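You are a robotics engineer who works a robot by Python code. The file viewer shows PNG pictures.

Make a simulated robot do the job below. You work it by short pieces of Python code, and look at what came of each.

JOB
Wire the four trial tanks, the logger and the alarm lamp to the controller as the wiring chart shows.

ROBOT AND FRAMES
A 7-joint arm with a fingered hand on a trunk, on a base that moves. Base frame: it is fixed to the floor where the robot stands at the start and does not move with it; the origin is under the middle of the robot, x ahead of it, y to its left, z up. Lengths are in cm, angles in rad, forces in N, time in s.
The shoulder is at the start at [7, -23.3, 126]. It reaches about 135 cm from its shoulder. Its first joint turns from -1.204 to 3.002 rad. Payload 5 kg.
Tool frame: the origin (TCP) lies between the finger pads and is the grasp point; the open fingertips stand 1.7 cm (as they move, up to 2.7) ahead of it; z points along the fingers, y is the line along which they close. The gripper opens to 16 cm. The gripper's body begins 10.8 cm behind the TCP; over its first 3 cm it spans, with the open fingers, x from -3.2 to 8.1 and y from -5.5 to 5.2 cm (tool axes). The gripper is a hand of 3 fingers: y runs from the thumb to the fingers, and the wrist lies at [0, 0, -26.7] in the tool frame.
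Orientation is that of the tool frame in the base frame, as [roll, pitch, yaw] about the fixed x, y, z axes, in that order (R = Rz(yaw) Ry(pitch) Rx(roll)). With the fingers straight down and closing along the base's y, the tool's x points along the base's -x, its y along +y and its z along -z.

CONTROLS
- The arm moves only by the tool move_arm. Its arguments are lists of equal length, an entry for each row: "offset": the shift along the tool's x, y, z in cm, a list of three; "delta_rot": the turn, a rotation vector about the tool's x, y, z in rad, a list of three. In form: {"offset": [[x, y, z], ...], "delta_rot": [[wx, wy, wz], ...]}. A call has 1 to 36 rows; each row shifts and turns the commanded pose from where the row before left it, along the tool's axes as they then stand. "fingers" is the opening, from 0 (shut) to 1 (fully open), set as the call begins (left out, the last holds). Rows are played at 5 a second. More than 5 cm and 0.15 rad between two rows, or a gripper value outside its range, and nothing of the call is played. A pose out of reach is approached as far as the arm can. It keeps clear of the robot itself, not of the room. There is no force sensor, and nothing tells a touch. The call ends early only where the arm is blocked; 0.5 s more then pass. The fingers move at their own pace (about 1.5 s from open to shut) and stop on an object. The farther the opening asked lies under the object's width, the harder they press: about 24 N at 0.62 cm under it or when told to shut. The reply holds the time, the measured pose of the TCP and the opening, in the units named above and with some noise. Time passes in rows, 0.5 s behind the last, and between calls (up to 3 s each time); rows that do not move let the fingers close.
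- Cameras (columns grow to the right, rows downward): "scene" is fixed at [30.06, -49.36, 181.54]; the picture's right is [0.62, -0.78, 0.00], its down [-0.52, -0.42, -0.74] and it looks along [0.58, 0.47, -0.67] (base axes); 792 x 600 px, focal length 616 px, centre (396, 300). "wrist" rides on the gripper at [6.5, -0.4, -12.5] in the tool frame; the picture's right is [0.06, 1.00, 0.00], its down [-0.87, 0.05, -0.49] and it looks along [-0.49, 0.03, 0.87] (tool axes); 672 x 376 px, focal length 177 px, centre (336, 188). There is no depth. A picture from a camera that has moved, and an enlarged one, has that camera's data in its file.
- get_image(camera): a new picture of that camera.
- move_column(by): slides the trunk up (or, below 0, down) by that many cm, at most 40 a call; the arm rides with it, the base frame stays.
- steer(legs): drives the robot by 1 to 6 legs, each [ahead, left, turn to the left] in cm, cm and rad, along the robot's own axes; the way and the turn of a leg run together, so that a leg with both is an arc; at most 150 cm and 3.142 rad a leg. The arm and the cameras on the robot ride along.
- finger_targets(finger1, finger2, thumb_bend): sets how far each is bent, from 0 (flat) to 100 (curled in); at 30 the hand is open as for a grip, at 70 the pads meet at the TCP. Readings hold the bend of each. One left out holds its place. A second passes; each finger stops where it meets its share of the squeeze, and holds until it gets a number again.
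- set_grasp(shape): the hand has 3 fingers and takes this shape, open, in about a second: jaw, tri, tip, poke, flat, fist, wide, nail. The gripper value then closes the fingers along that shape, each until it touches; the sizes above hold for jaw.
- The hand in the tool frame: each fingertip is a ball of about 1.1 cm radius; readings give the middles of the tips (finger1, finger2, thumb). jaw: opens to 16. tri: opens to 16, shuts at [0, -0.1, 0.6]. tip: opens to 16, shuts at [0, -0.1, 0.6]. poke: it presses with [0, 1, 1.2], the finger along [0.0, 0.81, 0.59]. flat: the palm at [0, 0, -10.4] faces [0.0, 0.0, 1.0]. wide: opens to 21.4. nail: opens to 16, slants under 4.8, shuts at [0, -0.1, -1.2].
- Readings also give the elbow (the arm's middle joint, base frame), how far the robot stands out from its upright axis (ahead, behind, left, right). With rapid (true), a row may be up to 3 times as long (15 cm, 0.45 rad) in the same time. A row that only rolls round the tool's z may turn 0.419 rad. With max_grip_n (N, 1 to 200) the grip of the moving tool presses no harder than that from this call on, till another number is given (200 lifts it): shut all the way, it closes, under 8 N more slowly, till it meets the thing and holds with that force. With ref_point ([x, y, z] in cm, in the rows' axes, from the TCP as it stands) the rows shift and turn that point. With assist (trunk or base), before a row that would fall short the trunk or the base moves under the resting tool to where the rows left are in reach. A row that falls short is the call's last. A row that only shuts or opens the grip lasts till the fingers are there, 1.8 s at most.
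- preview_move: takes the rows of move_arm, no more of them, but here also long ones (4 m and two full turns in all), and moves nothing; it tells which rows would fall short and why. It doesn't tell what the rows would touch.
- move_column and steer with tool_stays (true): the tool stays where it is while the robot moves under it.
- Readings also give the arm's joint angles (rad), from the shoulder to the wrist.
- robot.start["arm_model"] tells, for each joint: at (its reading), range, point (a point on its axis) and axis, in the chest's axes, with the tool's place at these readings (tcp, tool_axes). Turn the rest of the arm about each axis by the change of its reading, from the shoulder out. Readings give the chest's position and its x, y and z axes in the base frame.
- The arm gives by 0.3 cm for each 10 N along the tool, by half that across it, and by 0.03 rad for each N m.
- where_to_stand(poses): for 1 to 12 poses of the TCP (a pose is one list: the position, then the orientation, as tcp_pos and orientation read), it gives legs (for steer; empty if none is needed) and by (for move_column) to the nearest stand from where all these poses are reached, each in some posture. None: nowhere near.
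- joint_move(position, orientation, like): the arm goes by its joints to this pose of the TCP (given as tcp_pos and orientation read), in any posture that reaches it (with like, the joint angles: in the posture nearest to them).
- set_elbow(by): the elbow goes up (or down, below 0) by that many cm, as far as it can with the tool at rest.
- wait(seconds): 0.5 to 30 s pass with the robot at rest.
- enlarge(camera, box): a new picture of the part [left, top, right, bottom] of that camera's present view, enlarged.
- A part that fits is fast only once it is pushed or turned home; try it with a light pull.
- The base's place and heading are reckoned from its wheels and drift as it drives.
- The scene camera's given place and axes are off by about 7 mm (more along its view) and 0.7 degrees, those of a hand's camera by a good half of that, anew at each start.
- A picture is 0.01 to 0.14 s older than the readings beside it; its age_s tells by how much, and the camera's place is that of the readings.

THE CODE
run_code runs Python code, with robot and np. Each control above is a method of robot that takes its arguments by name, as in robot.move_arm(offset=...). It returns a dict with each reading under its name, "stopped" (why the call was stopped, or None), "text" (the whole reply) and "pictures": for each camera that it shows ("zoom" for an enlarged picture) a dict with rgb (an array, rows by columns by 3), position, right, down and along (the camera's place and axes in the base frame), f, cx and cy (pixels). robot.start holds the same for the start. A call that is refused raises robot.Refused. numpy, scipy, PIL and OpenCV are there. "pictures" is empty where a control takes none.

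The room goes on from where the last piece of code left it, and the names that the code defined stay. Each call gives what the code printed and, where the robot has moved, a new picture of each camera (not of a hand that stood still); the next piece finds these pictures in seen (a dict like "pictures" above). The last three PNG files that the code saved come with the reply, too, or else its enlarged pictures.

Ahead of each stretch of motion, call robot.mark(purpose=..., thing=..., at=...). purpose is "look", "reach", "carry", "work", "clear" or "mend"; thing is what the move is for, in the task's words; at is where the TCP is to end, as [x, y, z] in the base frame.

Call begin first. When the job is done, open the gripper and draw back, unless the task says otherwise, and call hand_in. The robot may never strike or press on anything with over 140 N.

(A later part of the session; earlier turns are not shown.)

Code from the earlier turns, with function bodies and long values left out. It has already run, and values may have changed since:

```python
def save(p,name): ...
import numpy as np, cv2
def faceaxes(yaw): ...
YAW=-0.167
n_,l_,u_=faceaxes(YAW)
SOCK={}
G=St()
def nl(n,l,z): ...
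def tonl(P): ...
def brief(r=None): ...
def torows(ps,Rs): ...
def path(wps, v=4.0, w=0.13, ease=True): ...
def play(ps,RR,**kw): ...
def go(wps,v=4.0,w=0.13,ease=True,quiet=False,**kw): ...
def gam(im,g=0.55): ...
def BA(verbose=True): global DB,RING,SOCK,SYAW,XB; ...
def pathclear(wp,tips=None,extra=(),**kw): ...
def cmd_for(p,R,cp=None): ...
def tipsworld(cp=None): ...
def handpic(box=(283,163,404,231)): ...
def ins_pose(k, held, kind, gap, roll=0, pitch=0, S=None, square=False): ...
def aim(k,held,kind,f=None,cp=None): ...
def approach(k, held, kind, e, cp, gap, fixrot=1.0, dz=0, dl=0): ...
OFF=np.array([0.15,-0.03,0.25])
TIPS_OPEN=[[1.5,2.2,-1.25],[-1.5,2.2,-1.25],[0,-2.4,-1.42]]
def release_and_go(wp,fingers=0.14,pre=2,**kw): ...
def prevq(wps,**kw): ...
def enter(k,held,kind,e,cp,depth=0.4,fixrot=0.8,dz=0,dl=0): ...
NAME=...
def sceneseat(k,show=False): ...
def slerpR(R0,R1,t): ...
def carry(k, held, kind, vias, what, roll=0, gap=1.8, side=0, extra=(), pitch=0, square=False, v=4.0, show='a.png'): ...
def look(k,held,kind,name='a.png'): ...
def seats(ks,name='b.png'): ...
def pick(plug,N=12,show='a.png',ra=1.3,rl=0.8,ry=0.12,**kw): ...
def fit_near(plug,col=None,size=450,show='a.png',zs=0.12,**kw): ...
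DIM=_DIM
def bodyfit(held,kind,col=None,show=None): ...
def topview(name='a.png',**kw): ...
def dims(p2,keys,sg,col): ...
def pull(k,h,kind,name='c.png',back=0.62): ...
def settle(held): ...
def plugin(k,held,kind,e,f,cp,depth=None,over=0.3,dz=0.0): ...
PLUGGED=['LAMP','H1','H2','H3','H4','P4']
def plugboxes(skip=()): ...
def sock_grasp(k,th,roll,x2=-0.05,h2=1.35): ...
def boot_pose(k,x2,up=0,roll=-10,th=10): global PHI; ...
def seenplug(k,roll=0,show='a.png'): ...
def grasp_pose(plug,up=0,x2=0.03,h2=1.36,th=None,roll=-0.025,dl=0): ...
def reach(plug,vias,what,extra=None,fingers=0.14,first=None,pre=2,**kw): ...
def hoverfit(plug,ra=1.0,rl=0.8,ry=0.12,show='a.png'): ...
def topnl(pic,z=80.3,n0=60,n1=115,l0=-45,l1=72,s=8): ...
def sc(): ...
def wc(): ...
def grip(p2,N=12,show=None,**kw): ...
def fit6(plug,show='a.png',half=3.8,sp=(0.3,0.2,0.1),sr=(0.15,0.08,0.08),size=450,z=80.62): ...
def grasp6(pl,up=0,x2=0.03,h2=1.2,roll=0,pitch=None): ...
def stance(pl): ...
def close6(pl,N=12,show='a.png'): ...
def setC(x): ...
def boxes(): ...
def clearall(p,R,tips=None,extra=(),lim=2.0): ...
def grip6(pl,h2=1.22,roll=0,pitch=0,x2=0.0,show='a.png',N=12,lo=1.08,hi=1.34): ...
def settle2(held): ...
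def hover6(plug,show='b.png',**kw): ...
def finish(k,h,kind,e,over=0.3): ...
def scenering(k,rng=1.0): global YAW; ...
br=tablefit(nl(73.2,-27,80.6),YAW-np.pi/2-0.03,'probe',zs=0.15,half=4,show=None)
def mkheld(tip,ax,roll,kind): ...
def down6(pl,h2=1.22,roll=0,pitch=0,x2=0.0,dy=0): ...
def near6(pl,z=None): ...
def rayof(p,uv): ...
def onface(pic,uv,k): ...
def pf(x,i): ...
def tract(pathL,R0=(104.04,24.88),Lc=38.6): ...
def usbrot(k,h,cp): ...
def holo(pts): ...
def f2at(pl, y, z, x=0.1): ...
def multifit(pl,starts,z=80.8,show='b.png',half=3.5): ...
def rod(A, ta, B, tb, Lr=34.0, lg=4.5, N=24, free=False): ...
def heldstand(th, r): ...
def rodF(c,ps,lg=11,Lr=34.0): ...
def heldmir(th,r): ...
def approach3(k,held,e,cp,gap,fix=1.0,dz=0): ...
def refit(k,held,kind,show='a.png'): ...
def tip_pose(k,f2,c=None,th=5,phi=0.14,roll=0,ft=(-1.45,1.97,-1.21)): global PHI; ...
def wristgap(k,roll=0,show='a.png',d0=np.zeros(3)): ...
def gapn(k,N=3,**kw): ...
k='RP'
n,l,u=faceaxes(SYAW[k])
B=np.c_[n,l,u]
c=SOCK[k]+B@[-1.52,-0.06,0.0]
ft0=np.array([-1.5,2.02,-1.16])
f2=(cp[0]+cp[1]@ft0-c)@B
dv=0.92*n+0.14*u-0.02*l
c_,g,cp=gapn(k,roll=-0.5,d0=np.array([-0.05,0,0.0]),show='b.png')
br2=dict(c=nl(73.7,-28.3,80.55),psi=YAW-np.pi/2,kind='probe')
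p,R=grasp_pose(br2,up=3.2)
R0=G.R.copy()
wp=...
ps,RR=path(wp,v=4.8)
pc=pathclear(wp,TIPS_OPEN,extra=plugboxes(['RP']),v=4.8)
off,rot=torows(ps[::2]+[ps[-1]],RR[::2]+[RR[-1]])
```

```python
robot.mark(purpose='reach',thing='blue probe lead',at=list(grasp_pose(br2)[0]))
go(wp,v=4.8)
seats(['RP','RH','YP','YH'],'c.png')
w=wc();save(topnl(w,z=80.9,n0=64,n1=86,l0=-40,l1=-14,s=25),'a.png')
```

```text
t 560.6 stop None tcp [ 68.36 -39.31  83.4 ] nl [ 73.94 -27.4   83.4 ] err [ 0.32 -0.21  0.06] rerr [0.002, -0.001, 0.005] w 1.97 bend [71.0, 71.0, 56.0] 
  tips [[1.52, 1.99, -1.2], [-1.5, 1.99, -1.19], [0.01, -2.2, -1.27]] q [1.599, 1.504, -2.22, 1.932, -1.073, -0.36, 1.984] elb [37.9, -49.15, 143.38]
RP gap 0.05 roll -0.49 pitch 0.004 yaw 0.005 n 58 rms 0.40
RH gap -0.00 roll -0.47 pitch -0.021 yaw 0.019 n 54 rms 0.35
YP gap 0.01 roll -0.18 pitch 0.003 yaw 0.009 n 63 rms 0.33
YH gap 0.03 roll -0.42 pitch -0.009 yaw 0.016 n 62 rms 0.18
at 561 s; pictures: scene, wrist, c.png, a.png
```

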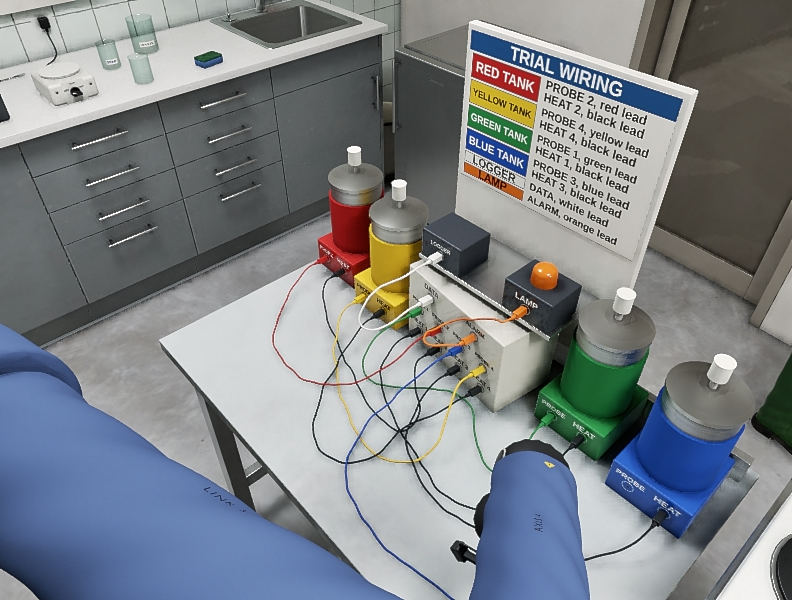

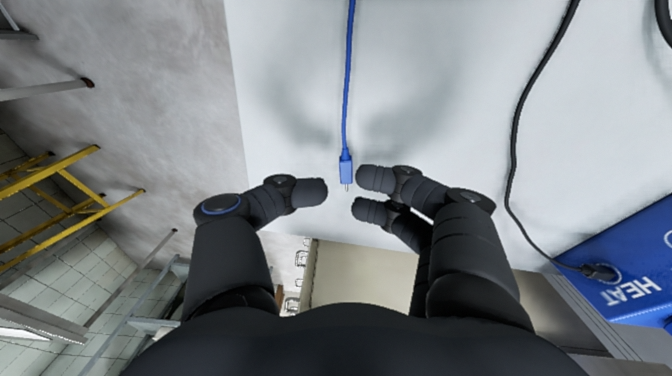

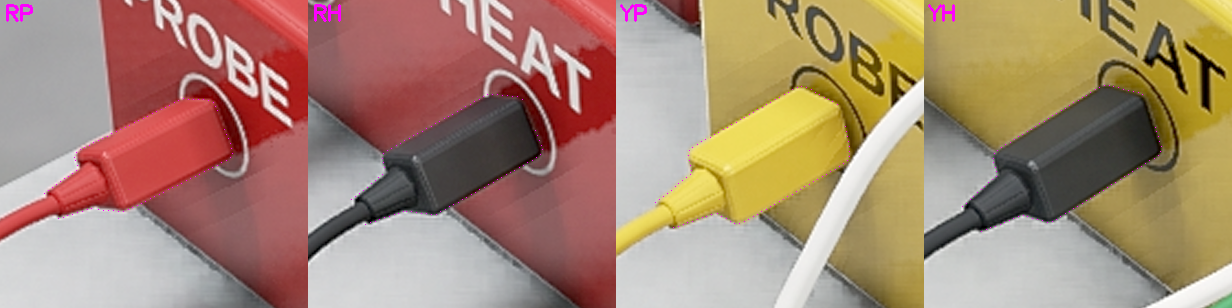

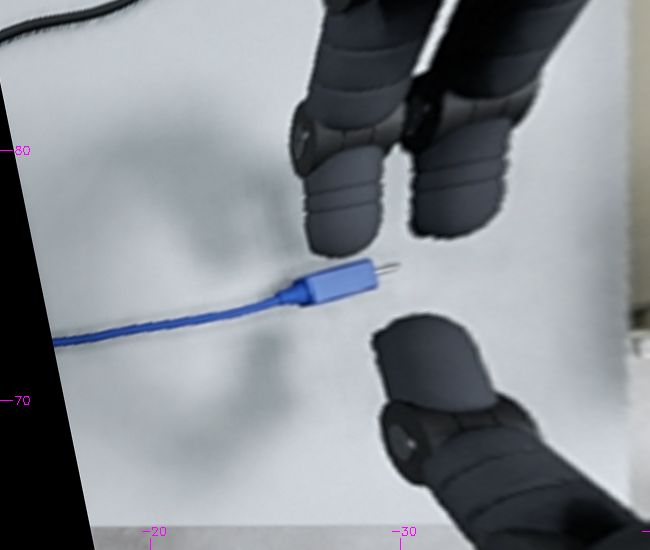

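```python
br3=dict(c=nl(74.8,-27.5,80.55),psi=YAW-1.30,kind='probe')
p6=hover6(br3,show='a.png');print(tonl(p6['c']),p6['psi'])
p,R=grasp6(p6,h2=1.27,x2=-0.03);T=cmd_for(p,R);dz=G.p[2]-T[0][2]
go([(T[0]+min(1.6,dz*0.55)*u_,T[1],1.2),(T[0],T[1],0.7)],w=0.11,quiet=True)
p7=near6(p6);print(G.S)
```

```text
plug [69.11, -39.71, -1.464, 80.393] nl [ 74.75 -27.67  80.39] n 146 rms 0.23 sdz 0.04
held shift [0.02, 0.0, -0.04] rot [0.007, -0.006, 0.0] n 149 rms 0.22 tip [-2.61  1.05  3.54] axis [-0.978, 0.132, 0.159] f2,th [[1.07, 1.32, 4.44], [-0.97, -2.64, 4.41]]
world nl [ 74.76 -27.69  80.36] roll 0.007 pitch(nose down) -0.006 psi -1.464
[ 74.76 -27.69  80.36] -1.4642816282600526
z 80.42 rms 0.27 n 158 stance [[-3.05, 1.73, 0.68], [-0.1, 2.15, 1.17], [-1.02, -2.21, 1.04]]
z 80.44 rms 0.26 n 156 stance [[-3.04, 1.74, 0.64], [-0.09, 2.15, 1.14], [-1.01, -2.21, 1.03]]
z 80.45 rms 0.26 n 154 stance [[-3.03, 1.74, 0.63], [-0.09, 2.15, 1.13], [-1.0, -2.2, 1.02]]
held shift [-0.01, -0.0, 0.01] rot [-0.0, 0.001, 0.0] n 154 rms 0.27 tip [-3.82 -0.52  0.4 ] axis [-0.976, -0.136, 0.17] f2,th [[-0.08, 2.15, 1.14], [-1.0, -2.2, 1.02]]
world nl [ 74.7  -27.51  80.45] roll -0.014 pitch(nose down) -0.005 psi -1.464
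stance [[-3.03, 1.74, 0.63], [-0.08, 2.15, 1.14], [-1.0, -2.2, 1.02]]
[[-3.03  1.74  0.63]
 [-0.08  2.15  1.14]
 [-1.   -2.2   1.02]]
at 562 s; pictures: scene, wrist, a.png, b.png
```

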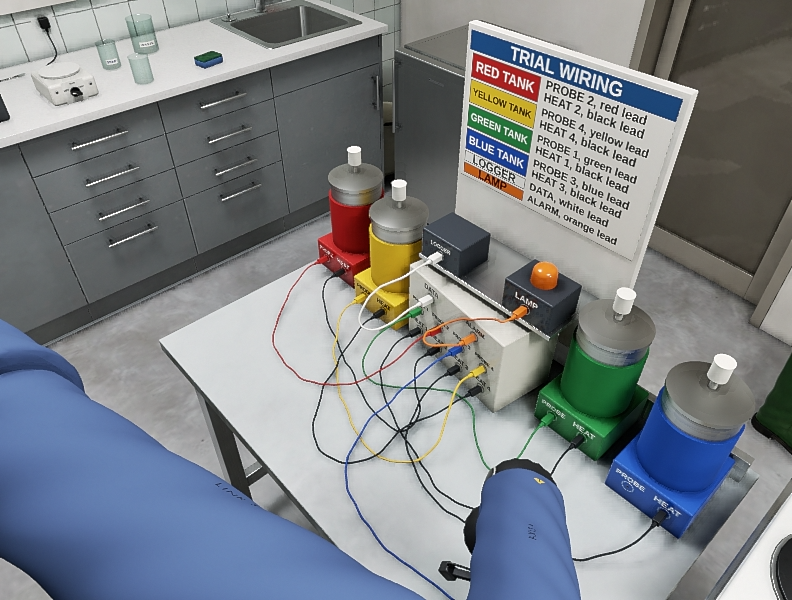

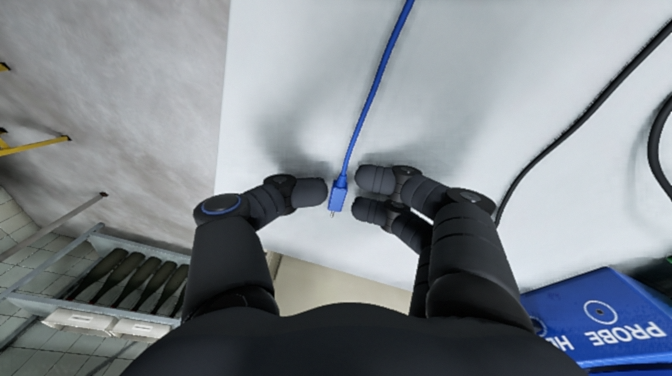

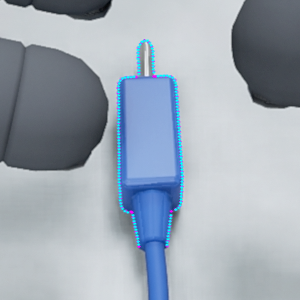

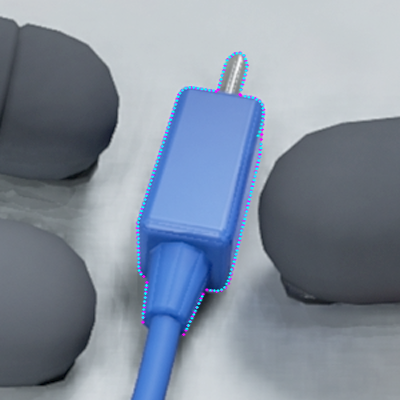

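```python
held=settle2(close6(p7))
k='BP';kind='probe'
for roll in (0,-3,-5,-8):
    print(roll, clearall(*ins_pose(k,held,kind,-DIM[kind]['pl'],roll=np.radians(roll)),extra=plugboxes(),lim=3))
# length check of the blue cord
s=sc();save(topnl(s,n0=60,n1=115,l0=-40,l1=45,s=9),'b.png')
```

```text
t 563.5 bend [73.0, 73.0, 59.0] tips [[1.55, 1.36, -1.18], [-1.45, 1.3, -1.18], [-0.02, -1.62, -1.24]] w 0.67
held shift [0.01, 0.07, 0.06] rot [-0.038, 0.003, -0.018] n 105 rms 0.29 tip [-3.84 -0.5   0.34] axis [-0.973, -0.154, 0.172] f2,th [[-0.07, 1.35, 1.11], [-1.03, -1.75, 0.85]]
0 {'B': (0.36, [-1.4, 1.3, -1.2]), 'Bcyl': (2.8, [0.0, -6.0, -5.0]), 'BH': (1.18, [0.0, -4.5, -2.9]), 'BHc': (1.76, [0.0, -4.5, -2.9])}
-3 {'B': (0.36, [-1.4, 1.3, -1.2]), 'Bcyl': (2.81, [0.0, -6.0, -5.0]), 'BH': (1.38, [0.0, -3.7, -1.8]), 'BHc': (1.93, [0.0, -3.7, -1.8])}
-5 {'B': (0.37, [-1.4, 1.3, -1.2]), 'Bcyl': (2.81, [0.0, -6.0, -5.0]), 'BH': (1.48, [0.0, -3.7, -1.8]), 'BHc': (2.04, [0.0, -3.7, -1.8])}
-8 {'B': (0.37, [-1.4, 1.3, -1.2]), 'Bcyl': (2.81, [0.0, -6.0, -5.0]), 'BH': (1.66, [0.0, -3.7, -1.8]), 'BHc': (2.22, [0.0, -3.7, -1.8])}
at 566 s; pictures: scene, wrist, a.png, b.png
```

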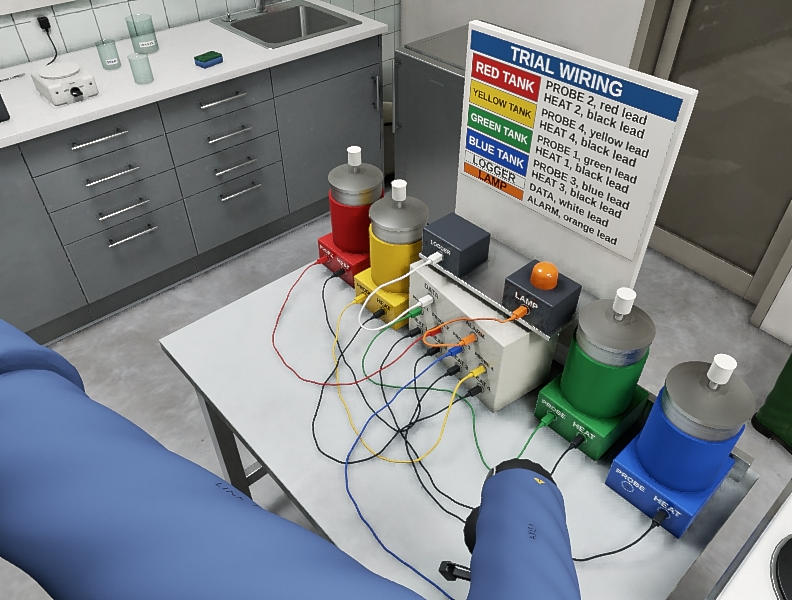

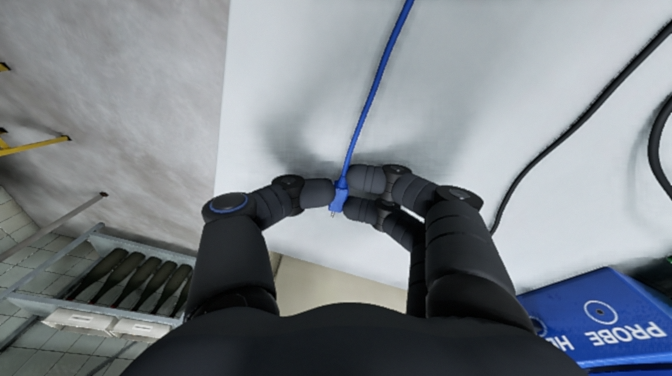

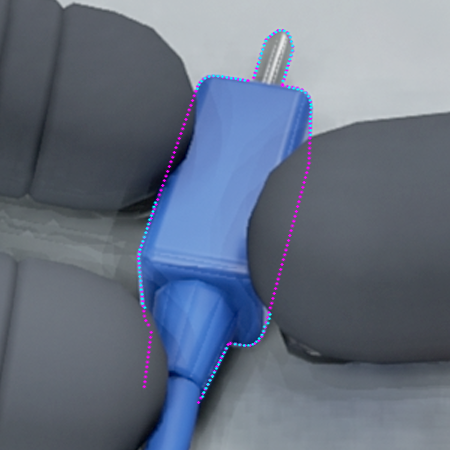

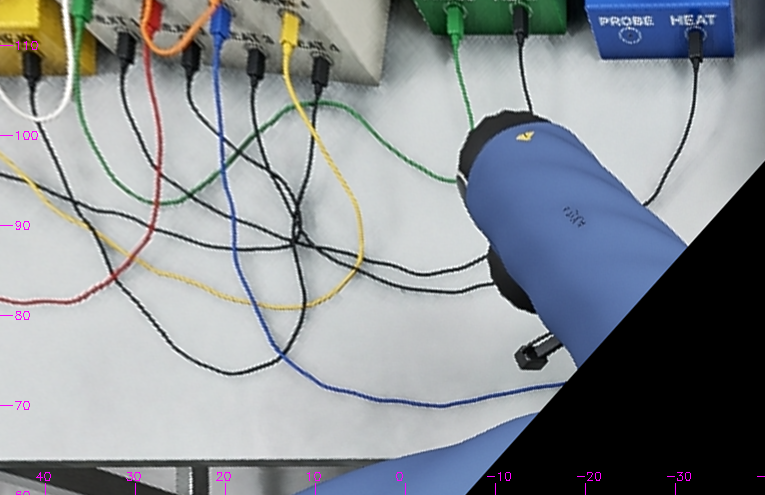

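```python
held,e,f,cp=carry(k,held,kind,[(79,-26,88,0.3),(92,-25,88.5,0.8)],'blue probe lead',roll=-3,extra=plugboxes())
held,e,f,cp=refit(k,held,kind)
```

```text
home (0.36, 'B', [-1.4, 1.3, -1.2])
path (1.77, 'BHc', [0.0, -3.7, -1.8])
t 573.4 stop None tcp [ 97.46 -42.77  83.38] nl [103.21 -25.97  83.38] err [ 0.56 -0.24 -0.09] rerr [0.006, 0.002, 0.0] w 0.52 bend [74.0, 73.0, 60.0] 
  tips [[1.49, 1.16, -1.31], [-1.54, 1.29, -1.07], [0.0, -1.54, -1.38]] q [1.477, 1.201, -2.033, 1.433, -0.86, -0.087, 0.257] elb [54.31, -44.49, 141.46]
held shift [0.05, 0.05, -0.31] rot [0.009, 0.021, 0.031] n 88 rms 0.41 tip [-3.8  -0.36  0.84] axis [-0.97, -0.107, 0.218] f2,th [[-0.0, 1.22, 1.5], [-1.26, -1.75, 1.17]]
BP ring n 90 rms 0.001 ell [-0.0, -0.001] seen-map [ 0.12 -0.05  0.1 ] | socket-tip (gap,left,up) [ 1.39 -0.16  0.73] axis [0.999, 0.026, -0.028]
[(88, 0.4), (86, 0.38), (87, 0.39), (88, 0.41)]
held shift [0.05, 0.05, -0.11] rot [0.18, -0.017, -0.032] n 86 rms 0.38 tip [-3.82 -0.36  0.87] axis [-0.971, -0.107, 0.215] f2,th [[-0.02, 1.21, 1.53], [-1.28, -1.76, 1.19]]
BP ring n 90 rms 0.002 ell [-0.0, -0.001] seen-map [ 0.12 -0.05  0.1 ] | socket-tip (gap,left,up) [ 1.37 -0.16  0.75] axis [0.999, 0.025, -0.025]
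at 573 s; pictures: scene, wrist, a.png
```

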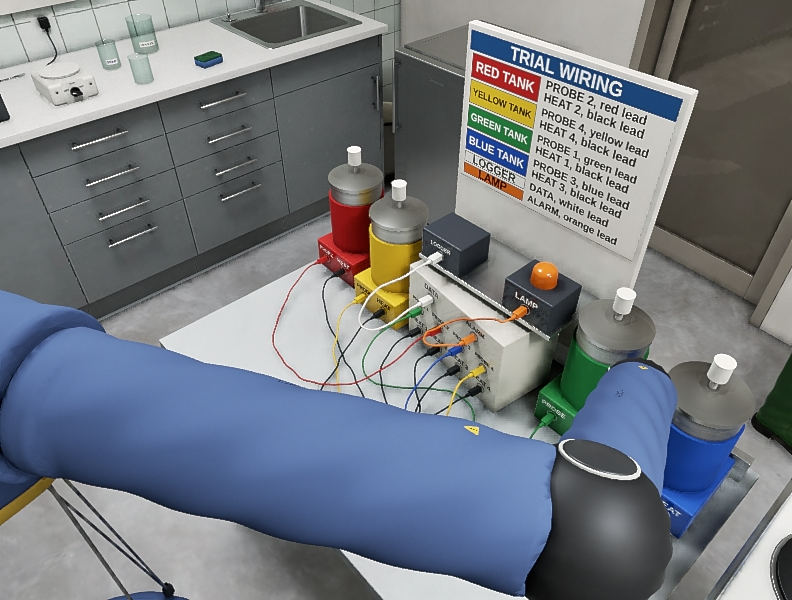

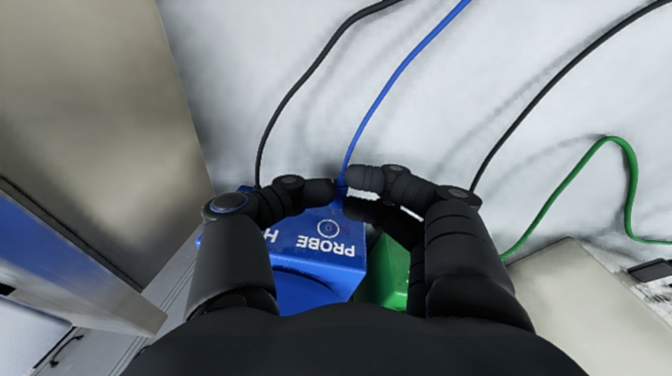

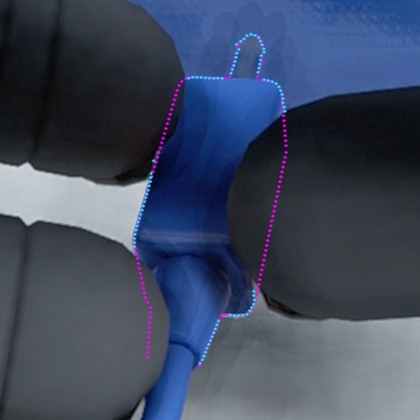

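```python
T=approach(k,held,kind,e,cp,0.55,0.8,-0.03,0)
robot.mark(purpose='work',thing='plug into '+NAME[k],at=list(T[0]))
go([(T[0]-0.3*faceaxes(SYAW[k])[0],T[1],0.6),(T[0],T[1],0.4)],w=0.03)
held,e,f,cp=refit(k,held,kind)
save(gam(handpic((305,180,375,235))['rgb'],0.6)[::-1,::-1],'b.png')
```

```text
t 574.9 stop None tcp [ 98.15 -42.65  84.34] nl [103.87 -25.74  84.34] err [0.46 0.08 0.23] rerr [0.006, -0.002, 0.005] w 0.52 bend [74.0, 73.0, 60.0] 
  tips [[1.49, 1.16, -1.31], [-1.54, 1.29, -1.07], [0.0, -1.54, -1.38]] q [1.48, 1.208, -2.021, 1.44, -0.853, -0.101, 0.267] elb [54.15, -44.76, 141.91]
[(87, 0.41), (84, 0.43), (84, 0.42), (86, 0.42)]
held shift [0.02, 0.01, -0.02] rot [-0.006, -0.001, 0.002] n 87 rms 0.41 tip [-3.84 -0.35  0.89] axis [-0.971, -0.105, 0.215] f2,th [[-0.04, 1.19, 1.55], [-1.3, -1.77, 1.2]]
BP ring n 85 rms 0.002 ell [-0.001, 0.0] seen-map [-0.14 -0.09  0.12] | socket-tip (gap,left,up) [ 0.63 -0.11 -0.12] axis [1.0, 0.011, -0.001]
at 575 s; pictures: scene, wrist, a.png, b.png
```

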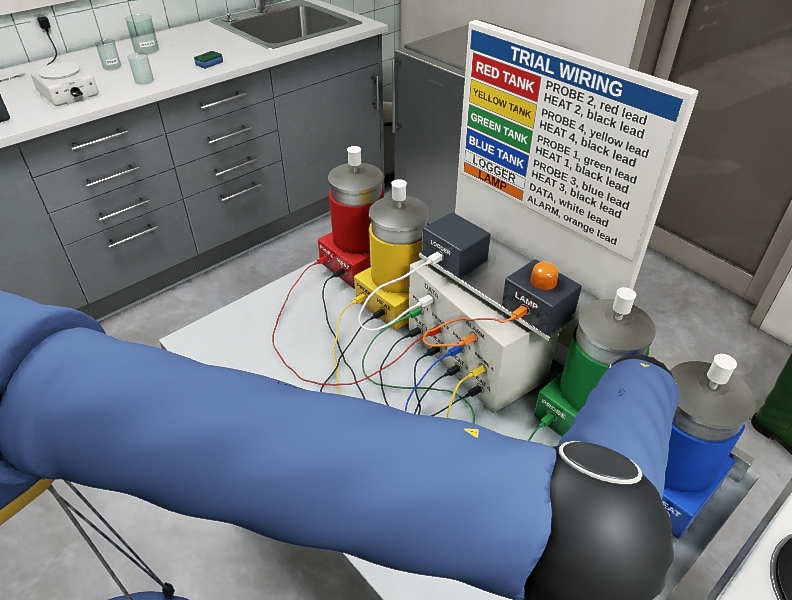

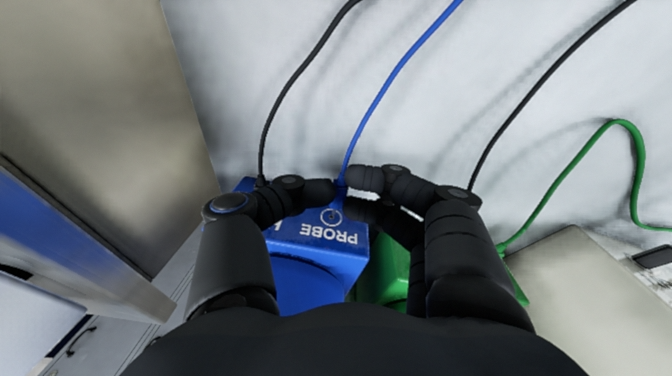

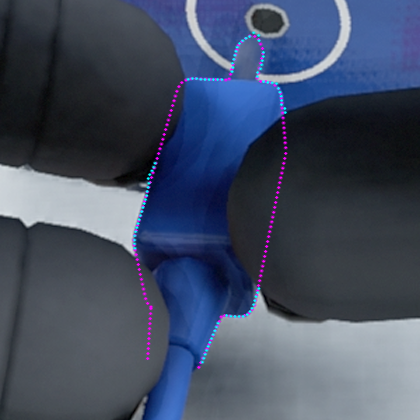

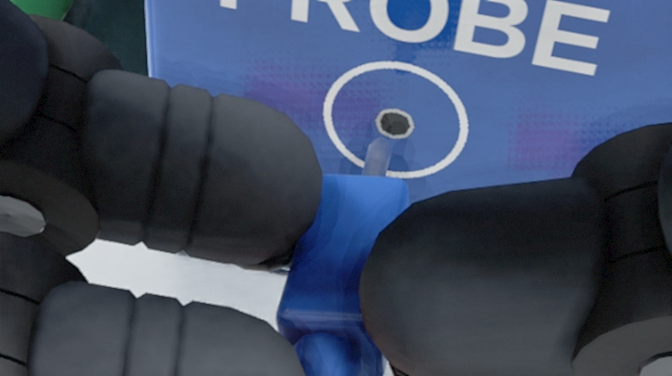

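```python
enter(k,held,kind,e,cp,depth=0.55,dz=-0.07,dl=-0.03)
h,e,f,cp=look(k,held,kind,'b.png');G.h=h
slip=(held[0]-h[0])@held[1][:,0];print('slip',slip)
assert e[0]<-0.22 and slip<0.2 and abs(e[1])<0.16 and abs(e[2])<0.2,'pin has not entered'
h,g=finish(k,h,kind,e,0.4)
```

```text
t 576.2 stop None tcp [ 99.19 -42.95  83.85] nl [104.95 -25.86  83.85] err [ 0.35  0.07 -0.07] rerr [0.007, -0.001, 0.005] w 0.52 bend [74.0, 73.0, 60.0] 
  tips [[1.49, 1.16, -1.31], [-1.54, 1.29, -1.07], [0.0, -1.54, -1.38]] q [1.47, 1.187, -2.016, 1.405, -0.852, -0.087, 0.269] elb [55.24, -44.11, 141.66]
held shift [-0.05, -0.01, 0.01] rot [-0.058, -0.008, 0.015] n 59 rms 0.43 tip [-3.8  -0.31  0.85] axis [-0.974, -0.089, 0.21] f2,th [[0.04, 1.11, 1.61], [-1.27, -1.8, 1.09]]
BP ring n 61 rms 0.006 ell [] seen-map [-0.07 -0.19  0.1 ] | socket-tip (gap,left,up) [-0.4   0.02  0.21] axis [1.0, 0.019, 0.003]
slip 0.045949740464347424
Traceback (most recent call last):
  File "code252", line 5, in <module>
    assert e[0]<-0.22 and slip<0.2 and abs(e[1])<0.16 and abs(e[2])<0.2,'pin has not entered'
           ^^^^^^^^^^^^^^^^^^^^^^^^^^^^^^^^^^^^^^^^^^^^^^^^^^^^^^^^^^^^
AssertionError: pin has not entered
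at 576 s; pictures: scene, wrist, b.png
```

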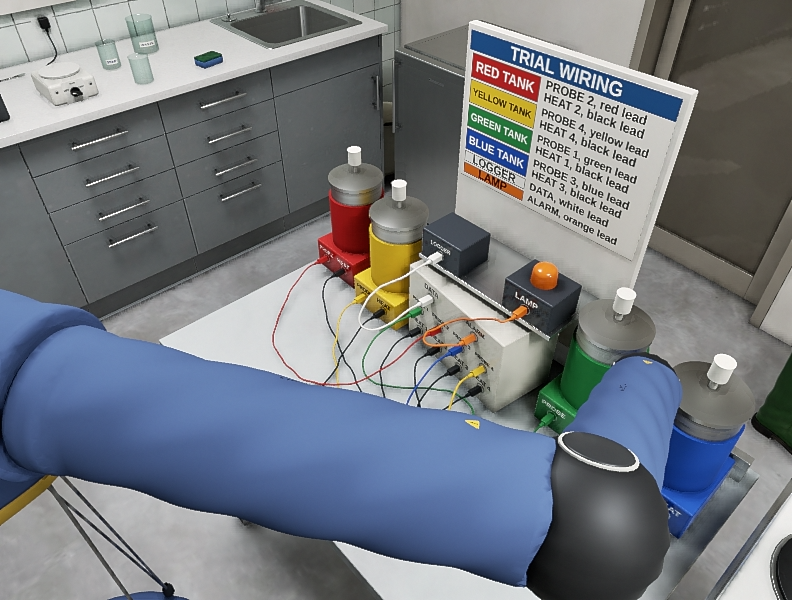

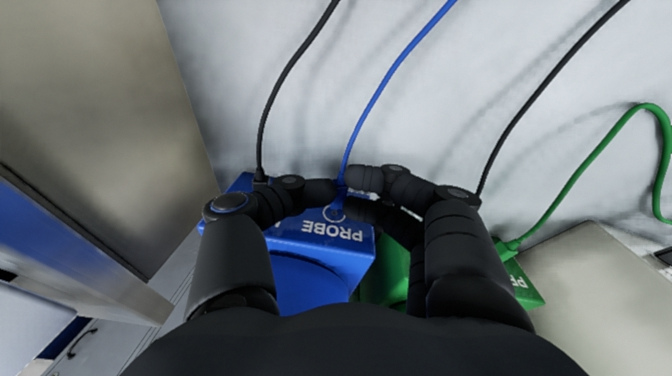

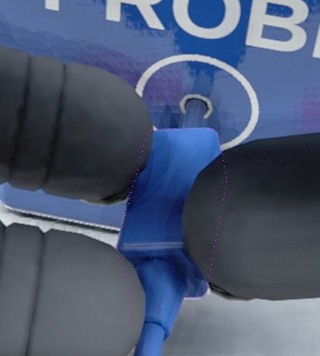

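```python
cam=np.array([6.5,-0.4,-12.5]);ray=h[0]+h[1][:,0]*2.8-cam;ray/=np.linalg.norm(ray);dw=cp[1]@ray
h2=(h[0]-ray*0.15/(-dw[2]),h[1]);e,f,cp=aim(k,h2,kind,f,cp)
h,g=finish(k,h2,kind,e,0.38)
```

```text
BP ring n 61 rms 0.006 ell [] seen-map [-0.07 -0.19  0.1 ] | socket-tip (gap,left,up) [-0.23  0.03  0.06] axis [1.0, 0.019, 0.003]
t 578.4 stop None tcp [100.39 -43.3   83.82] nl [106.19 -26.01  83.82] err [ 0.02 -0.07 -0.15] rerr [0.008, 0.002, 0.003] w 0.3 bend [74.0, 73.0, 60.0] 
  tips [[1.48, 1.11, -1.17], [-1.54, 1.29, -1.07], [0.0, -1.54, -1.38]] q [1.464, 1.162, -2.009, 1.365, -0.857, -0.07, 0.264] elb [56.23, -43.72, 141.23]
held shift [-0.01, 0.03, -0.02] rot [0.035, 0.007, 0.04] n 57 rms 0.46 tip [-3.65 -0.18  0.72] axis [-0.973, -0.051, 0.223] f2,th [[0.26, 1.16, 1.44], [-1.17, -1.71, 1.02]]
BP ring n 27 rms 0.004 ell [] seen-map [ 0.02 -0.09 -0.08] | socket-tip (gap,left,up) [-1.35 -0.06  0.03] axis [0.998, 0.055, -0.016]
  GAP 0.05
t 580.2 stop None tcp [100.22 -43.08  83.95] nl [105.99 -25.82  83.95] err [ 0.46  0.06 -0.02] rerr [0.006, -0.001, 0.004] w 0.38 bend [74.0, 73.0, 60.0] 
  tips [[1.45, 1.26, -1.24], [-1.52, 1.34, -1.05], [0.0, -1.54, -1.38]] q [1.47, 1.168, -2.021, 1.377, -0.848, -0.073, 0.267] elb [56.14, -44.07, 141.53]
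held shift [-0.08, -0.04, -0.02] rot [-0.027, 0.018, -0.032] n 59 rms 0.52 tip [-3.7  -0.32  0.79] axis [-0.968, -0.085, 0.235] f2,th [[0.1, 1.22, 1.48], [-1.2, -1.74, 0.97]]
BP ring n 29 rms 0.005 ell [] seen-map [-0.09 -0.09 -0.02] | socket-tip (gap,left,up) [-1.37 -0.06  0.06] axis [0.999, 0.022, -0.025]
  GAP 0.05
at 580 s; pictures: scene, wrist, c.png
```

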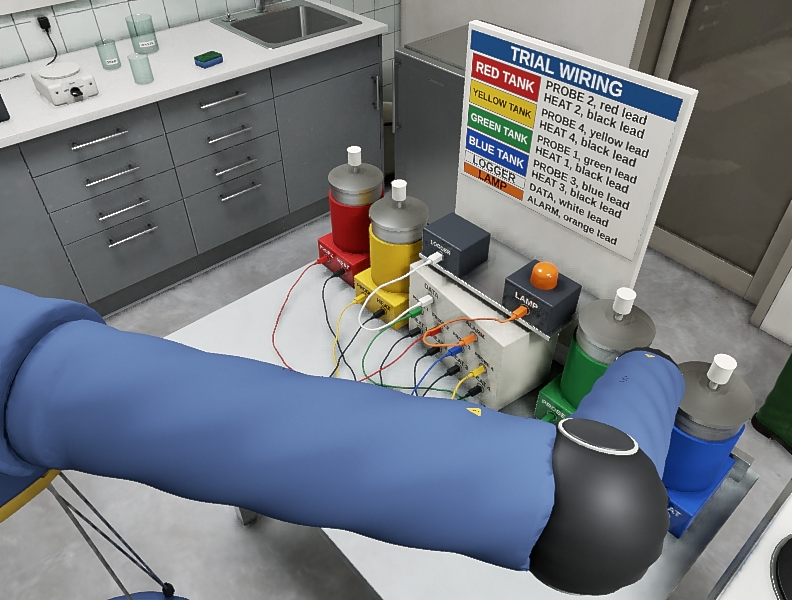

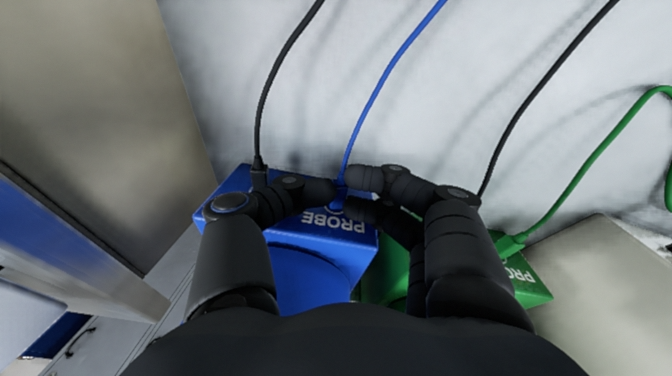

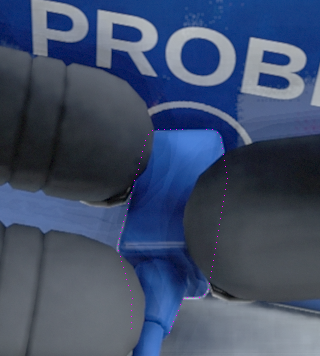

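```python
PLUGGED.append('BP');G.last='BP'
n,l,u=faceaxes(SYAW[k]);B=np.c_[n,l,u]
wp=[(G.p-0.6*n-G.R[:,2]*1.8,G.R,1.3),(G.p-2.6*n-G.R[:,2]*2.4,G.R,1.5)]
print(pathclear(wp,TIPS_OPEN,extra=plugboxes(['BP'])))
robot.mark(purpose='clear',thing='blue probe lead',at=list(wp[-1][0]))
release_and_go(wp,fingers=0.12)
c,g,cp=gapn(k,roll=-0.1,d0=np.array([-0.05,-0.05,0.05]),show='b.png')
```

```text
(0.94, 'B', [-1.5, 2.2, -1.2])
t 582.9 stop None tcp [ 97.11 -42.56  86.36] nl [102.83 -25.83  86.36] err [ 0.41 -0.03  0.05] rerr [0.006, -0.002, 0.006] w 1.89 bend [71.0, 70.0, 56.0] 
  tips [[1.46, 2.02, -1.2], [-1.53, 2.02, -1.23], [0.02, -2.16, -1.33]] q [1.497, 1.237, -2.004, 1.482, -0.888, -0.119, 0.279] elb [52.8, -45.41, 142.59]
plug [-1.33 -0.18 -0.03] [-0.19  0.    0.01] 122 0.45 ring 65 [-0.12 -0.16  0.17] tips [[-6.18, 1.97, 3.02], [-3.28, 2.33, 3.67], [-4.37, -2.0, 3.76]]
gaps [np.float64(0.04), np.float64(0.037), np.float64(0.04)] cam-cmd [ 0.38  0.03 -0.02]
at 583 s; pictures: scene, wrist, b.png
```

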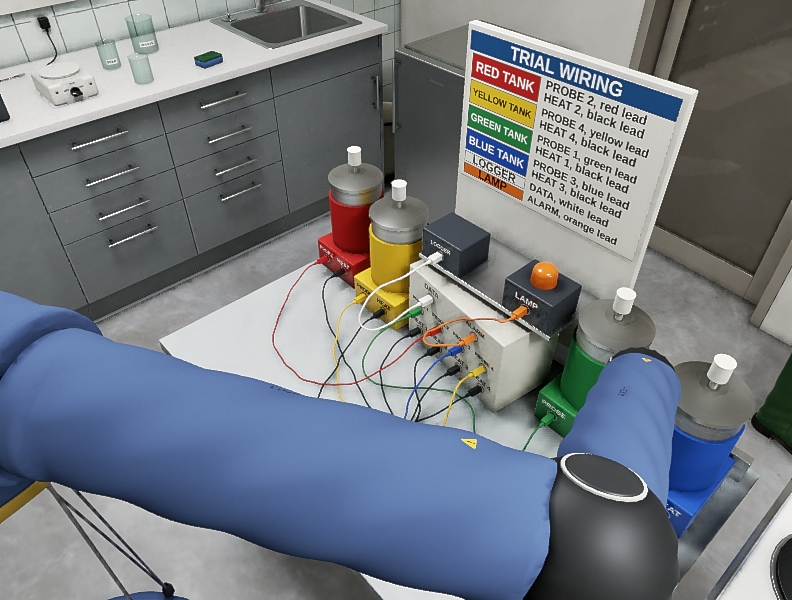

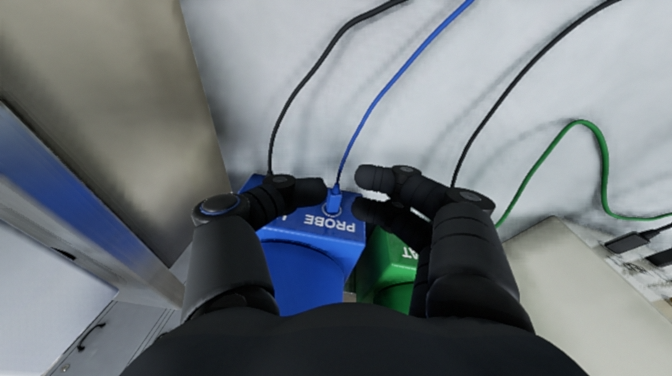

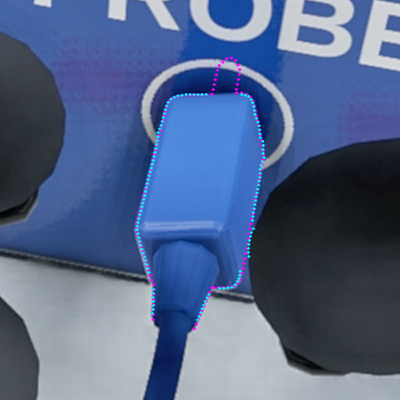

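```python
pe=nl(64,-25,99);R0=G.R.copy()
wp=[(G.p+nl(-2.0,0,3.6),R0,2.8),(nl(88,-25.5,96),R0),(pe,R0,3.0)]
TO=[[1.5,9.1,0.6],[-1.5,9.1,0.6],[0,-9.2,0.5]]
ps,RR=path(wp)
print([(lambda kv:(kv[0],kv[1][0]))(min(clearall(p_,R_,TO,extra=plugboxes(),lim=8.9).items(),key=lambda kv:kv[1][0],default=('-',(9,)))) for p_,R_ in zip(ps,RR)])
assert prevq(wp)
robot.mark(purpose='clear',thing='the wired bench',at=list(pe))
play(ps,RR,fingers=1.0);brief()
ks=['RP','RH','YP','YH','GP','GH','BP','BH','LOG','LAMP','P1','P2','P3','P4','DATA','H1','H2','H3','H4','ALARM']
ims=[sceneseat(x) for x in ks]
save(np.vstack([np.hstack(ims[0:5]),np.hstack(ims[5:10])]),'a.png');save(np.vstack([np.hstack(ims[10:15]),np.hstack(ims[15:20])]),'b.png')
z=robot.enlarge(camera='scene',box=[255,215,705,556])['pictures']['zoom'];save(z['rgb'],'c.png')
```

```text
[('BHc', 2.56), ('BHc', 4.37), ('BHc', 6.96), ('-', 9), ('-', 9), ('-', 9), ('-', 9), ('-', 9), ('-', 9), ('-', 9), ('-', 9), ('-', 9), ('-', 9), ('-', 9), ('-', 9)]
t 586.4 stop None tcp [ 59.24 -35.49  99.07] nl [ 64.32 -25.15  99.07] err [ 0.29 -0.2   0.07] rerr [0.007, -0.004, 0.007] w 16.01 bend [30.0, 30.0, 30.0] 
  tips [[1.48, 9.19, 0.6], [-1.5, 9.12, 0.64], [0.0, -9.15, 0.44]] q [1.66, 1.974, -1.925, 2.318, -1.215, -0.356, 0.312] elb [12.47, -46.38, 142.41]
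RP gap 0.05 roll -0.50 pitch 0.005 yaw 0.005 n 58 rms 0.39
RH gap -0.00 roll -0.47 pitch -0.021 yaw 0.019 n 54 rms 0.35
YP gap 0.02 roll -0.16 pitch 0.002 yaw 0.010 n 63 rms 0.32
YH gap 0.03 roll -0.42 pitch -0.009 yaw 0.016 n 62 rms 0.18
GP gap 0.02 roll -0.04 pitch 0.006 yaw 0.003 n 73 rms 0.30
GH gap -0.04 roll -0.23 pitch 0.007 yaw 0.005 n 67 rms 0.30
BP gap 0.03 roll -0.26 pitch -0.002 yaw 0.011 n 85 rms 0.28
BH gap 0.00 roll -0.16 pitch -0.002 yaw -0.004 n 73 rms 0.32
LOG gap 0.06 roll 0.14 pitch -0.002 yaw 0.001 n 63 rms 0.44
LAMP gap -0.00 roll -0.18 pitch 0.000 yaw 0.002 n 74 rms 0.41
P1 gap 0.02 roll -0.25 pitch -0.003 yaw 0.013 n 68 rms 0.43
P2 gap 0.02 roll -0.42 pitch 0.002 yaw 0.013 n 61 rms 0.20
P3 gap 0.01 roll -0.33 pitch 0.005 yaw 0.012 n 60 rms 0.20
P4 gap 0.02 roll 0.76 pitch 0.005 yaw 0.012 n 77 rms 0.21
DATA gap 0.01 roll -0.02 pitch -0.013 yaw 0.016 n 67 rms 0.29
H1 gap 0.03 roll 0.02 pitch -0.002 yaw 0.018 n 66 rms 0.19
H2 gap 0.00 roll -0.16 pitch -0.013 yaw 0.027 n 63 rms 0.32
H3 gap 0.03 roll -0.18 pitch -0.010 yaw 0.023 n 71 rms 0.22
H4 gap 0.03 roll -0.59 pitch 0.003 yaw 0.002 n 74 rms 0.14
ALARM gap 0.04 roll -0.70 pitch 0.003 yaw 0.005 n 74 rms 0.21
at 586 s; pictures: scene, wrist, a.png, b.png, c.png
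```

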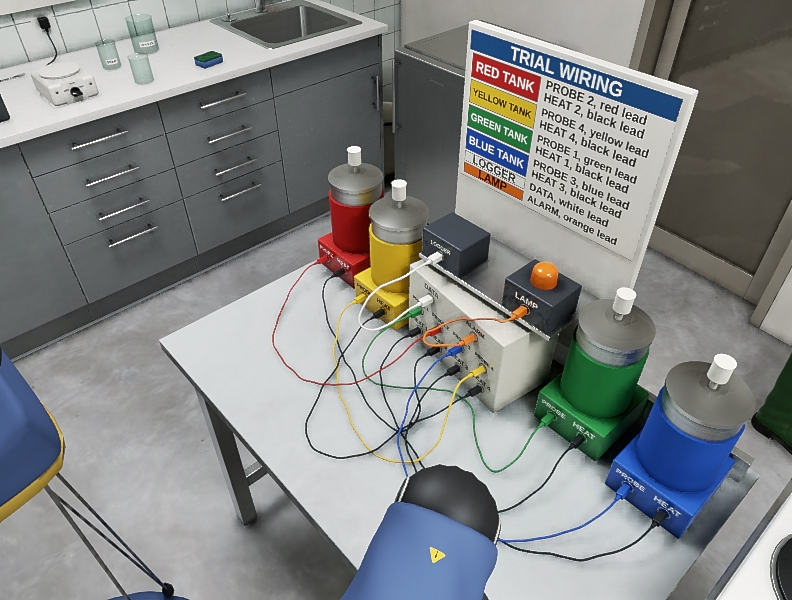

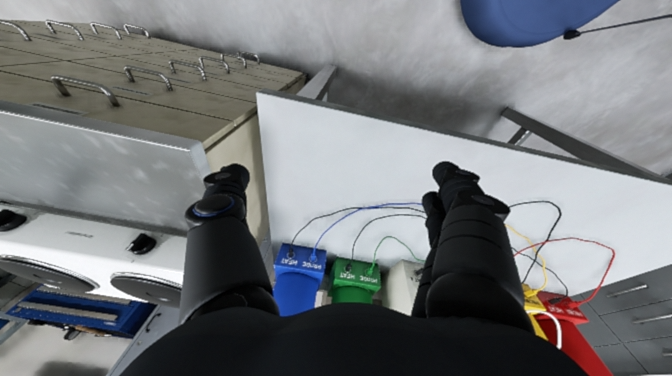

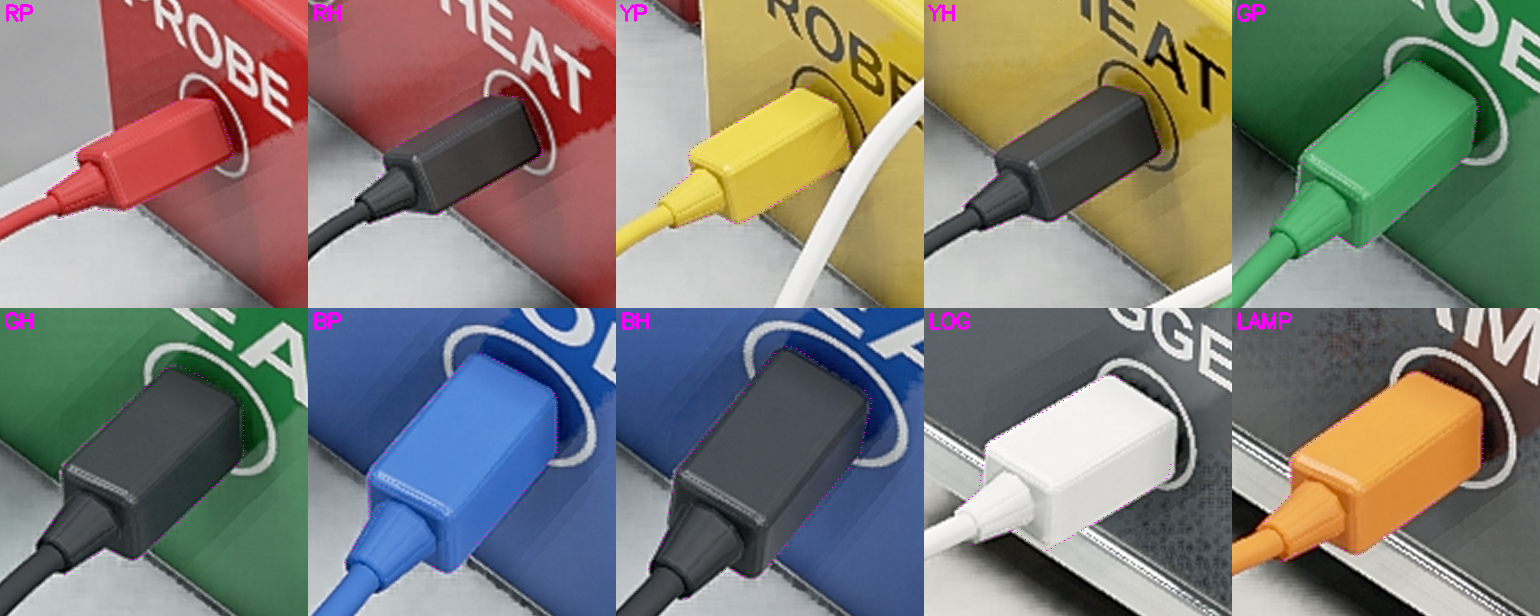

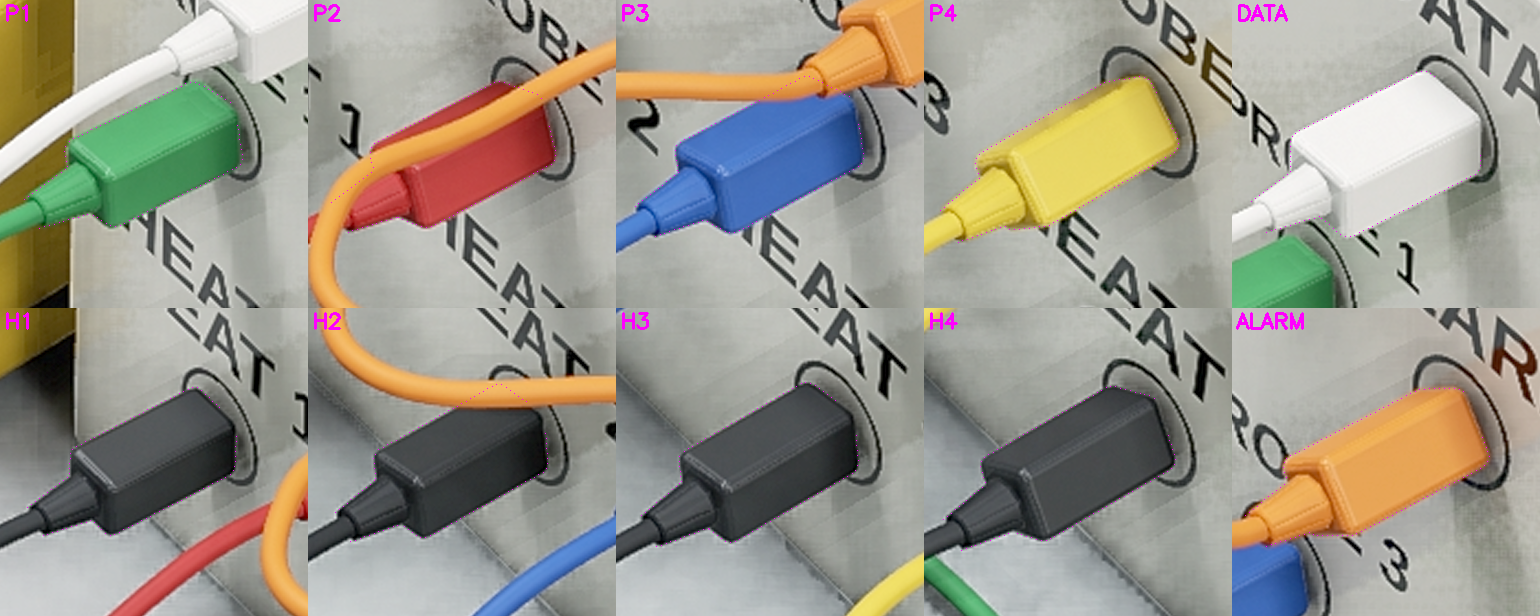

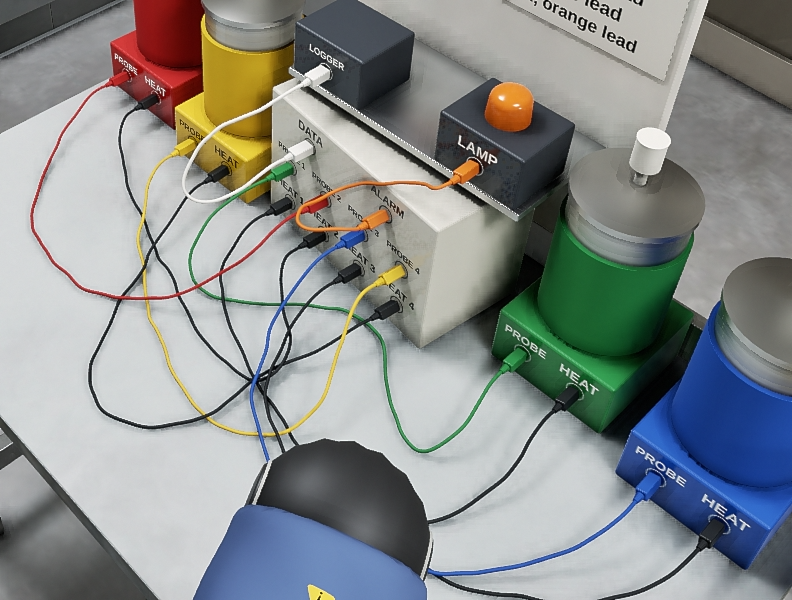

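```python
z=robot.enlarge(camera='scene',box=[340,325,520,470])['pictures']['zoom'];save(gam(z['rgb'],0.75),'a.png')
z=robot.enlarge(camera='scene',box=[375,405,445,460])['pictures']['zoom'];save(gam(z['rgb'],0.6),'b.png')
z=robot.enlarge(camera='scene',box=[455,15,715,270])['pictures']['zoom'];save(z['rgb'],'c.png')
```

```text
at 586 s; pictures: a.png, b.png, c.png
```

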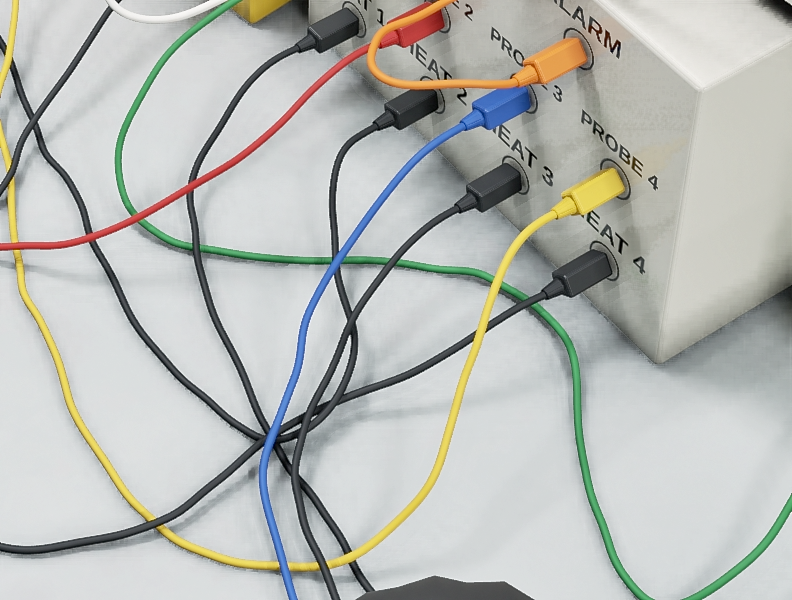

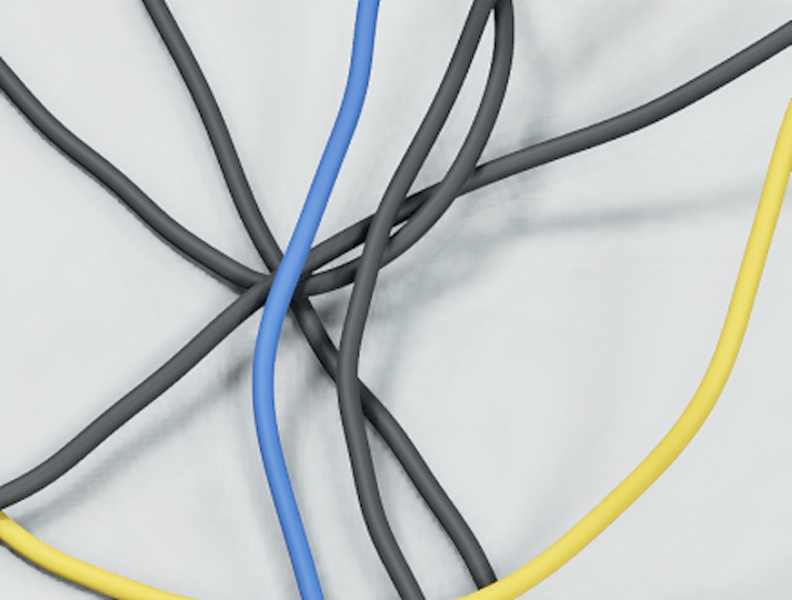

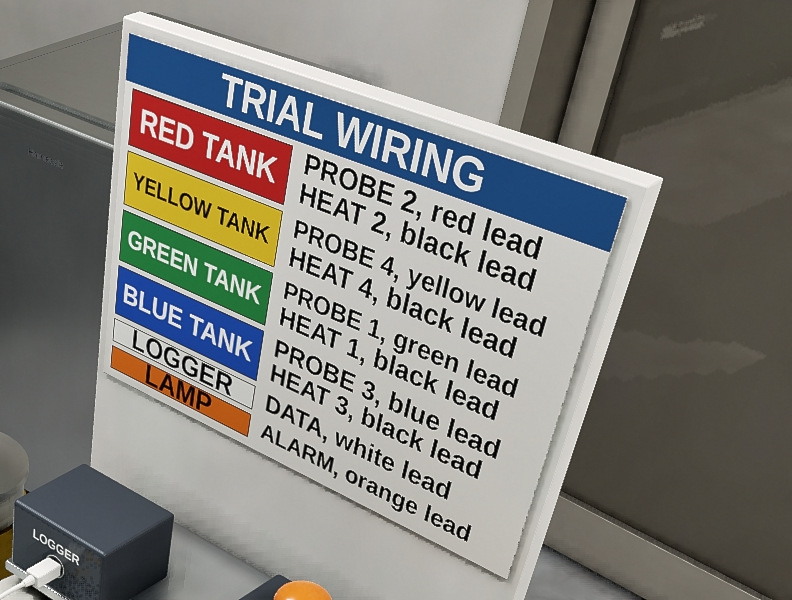

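Request:
hand_in()

```text
Handed in.
```

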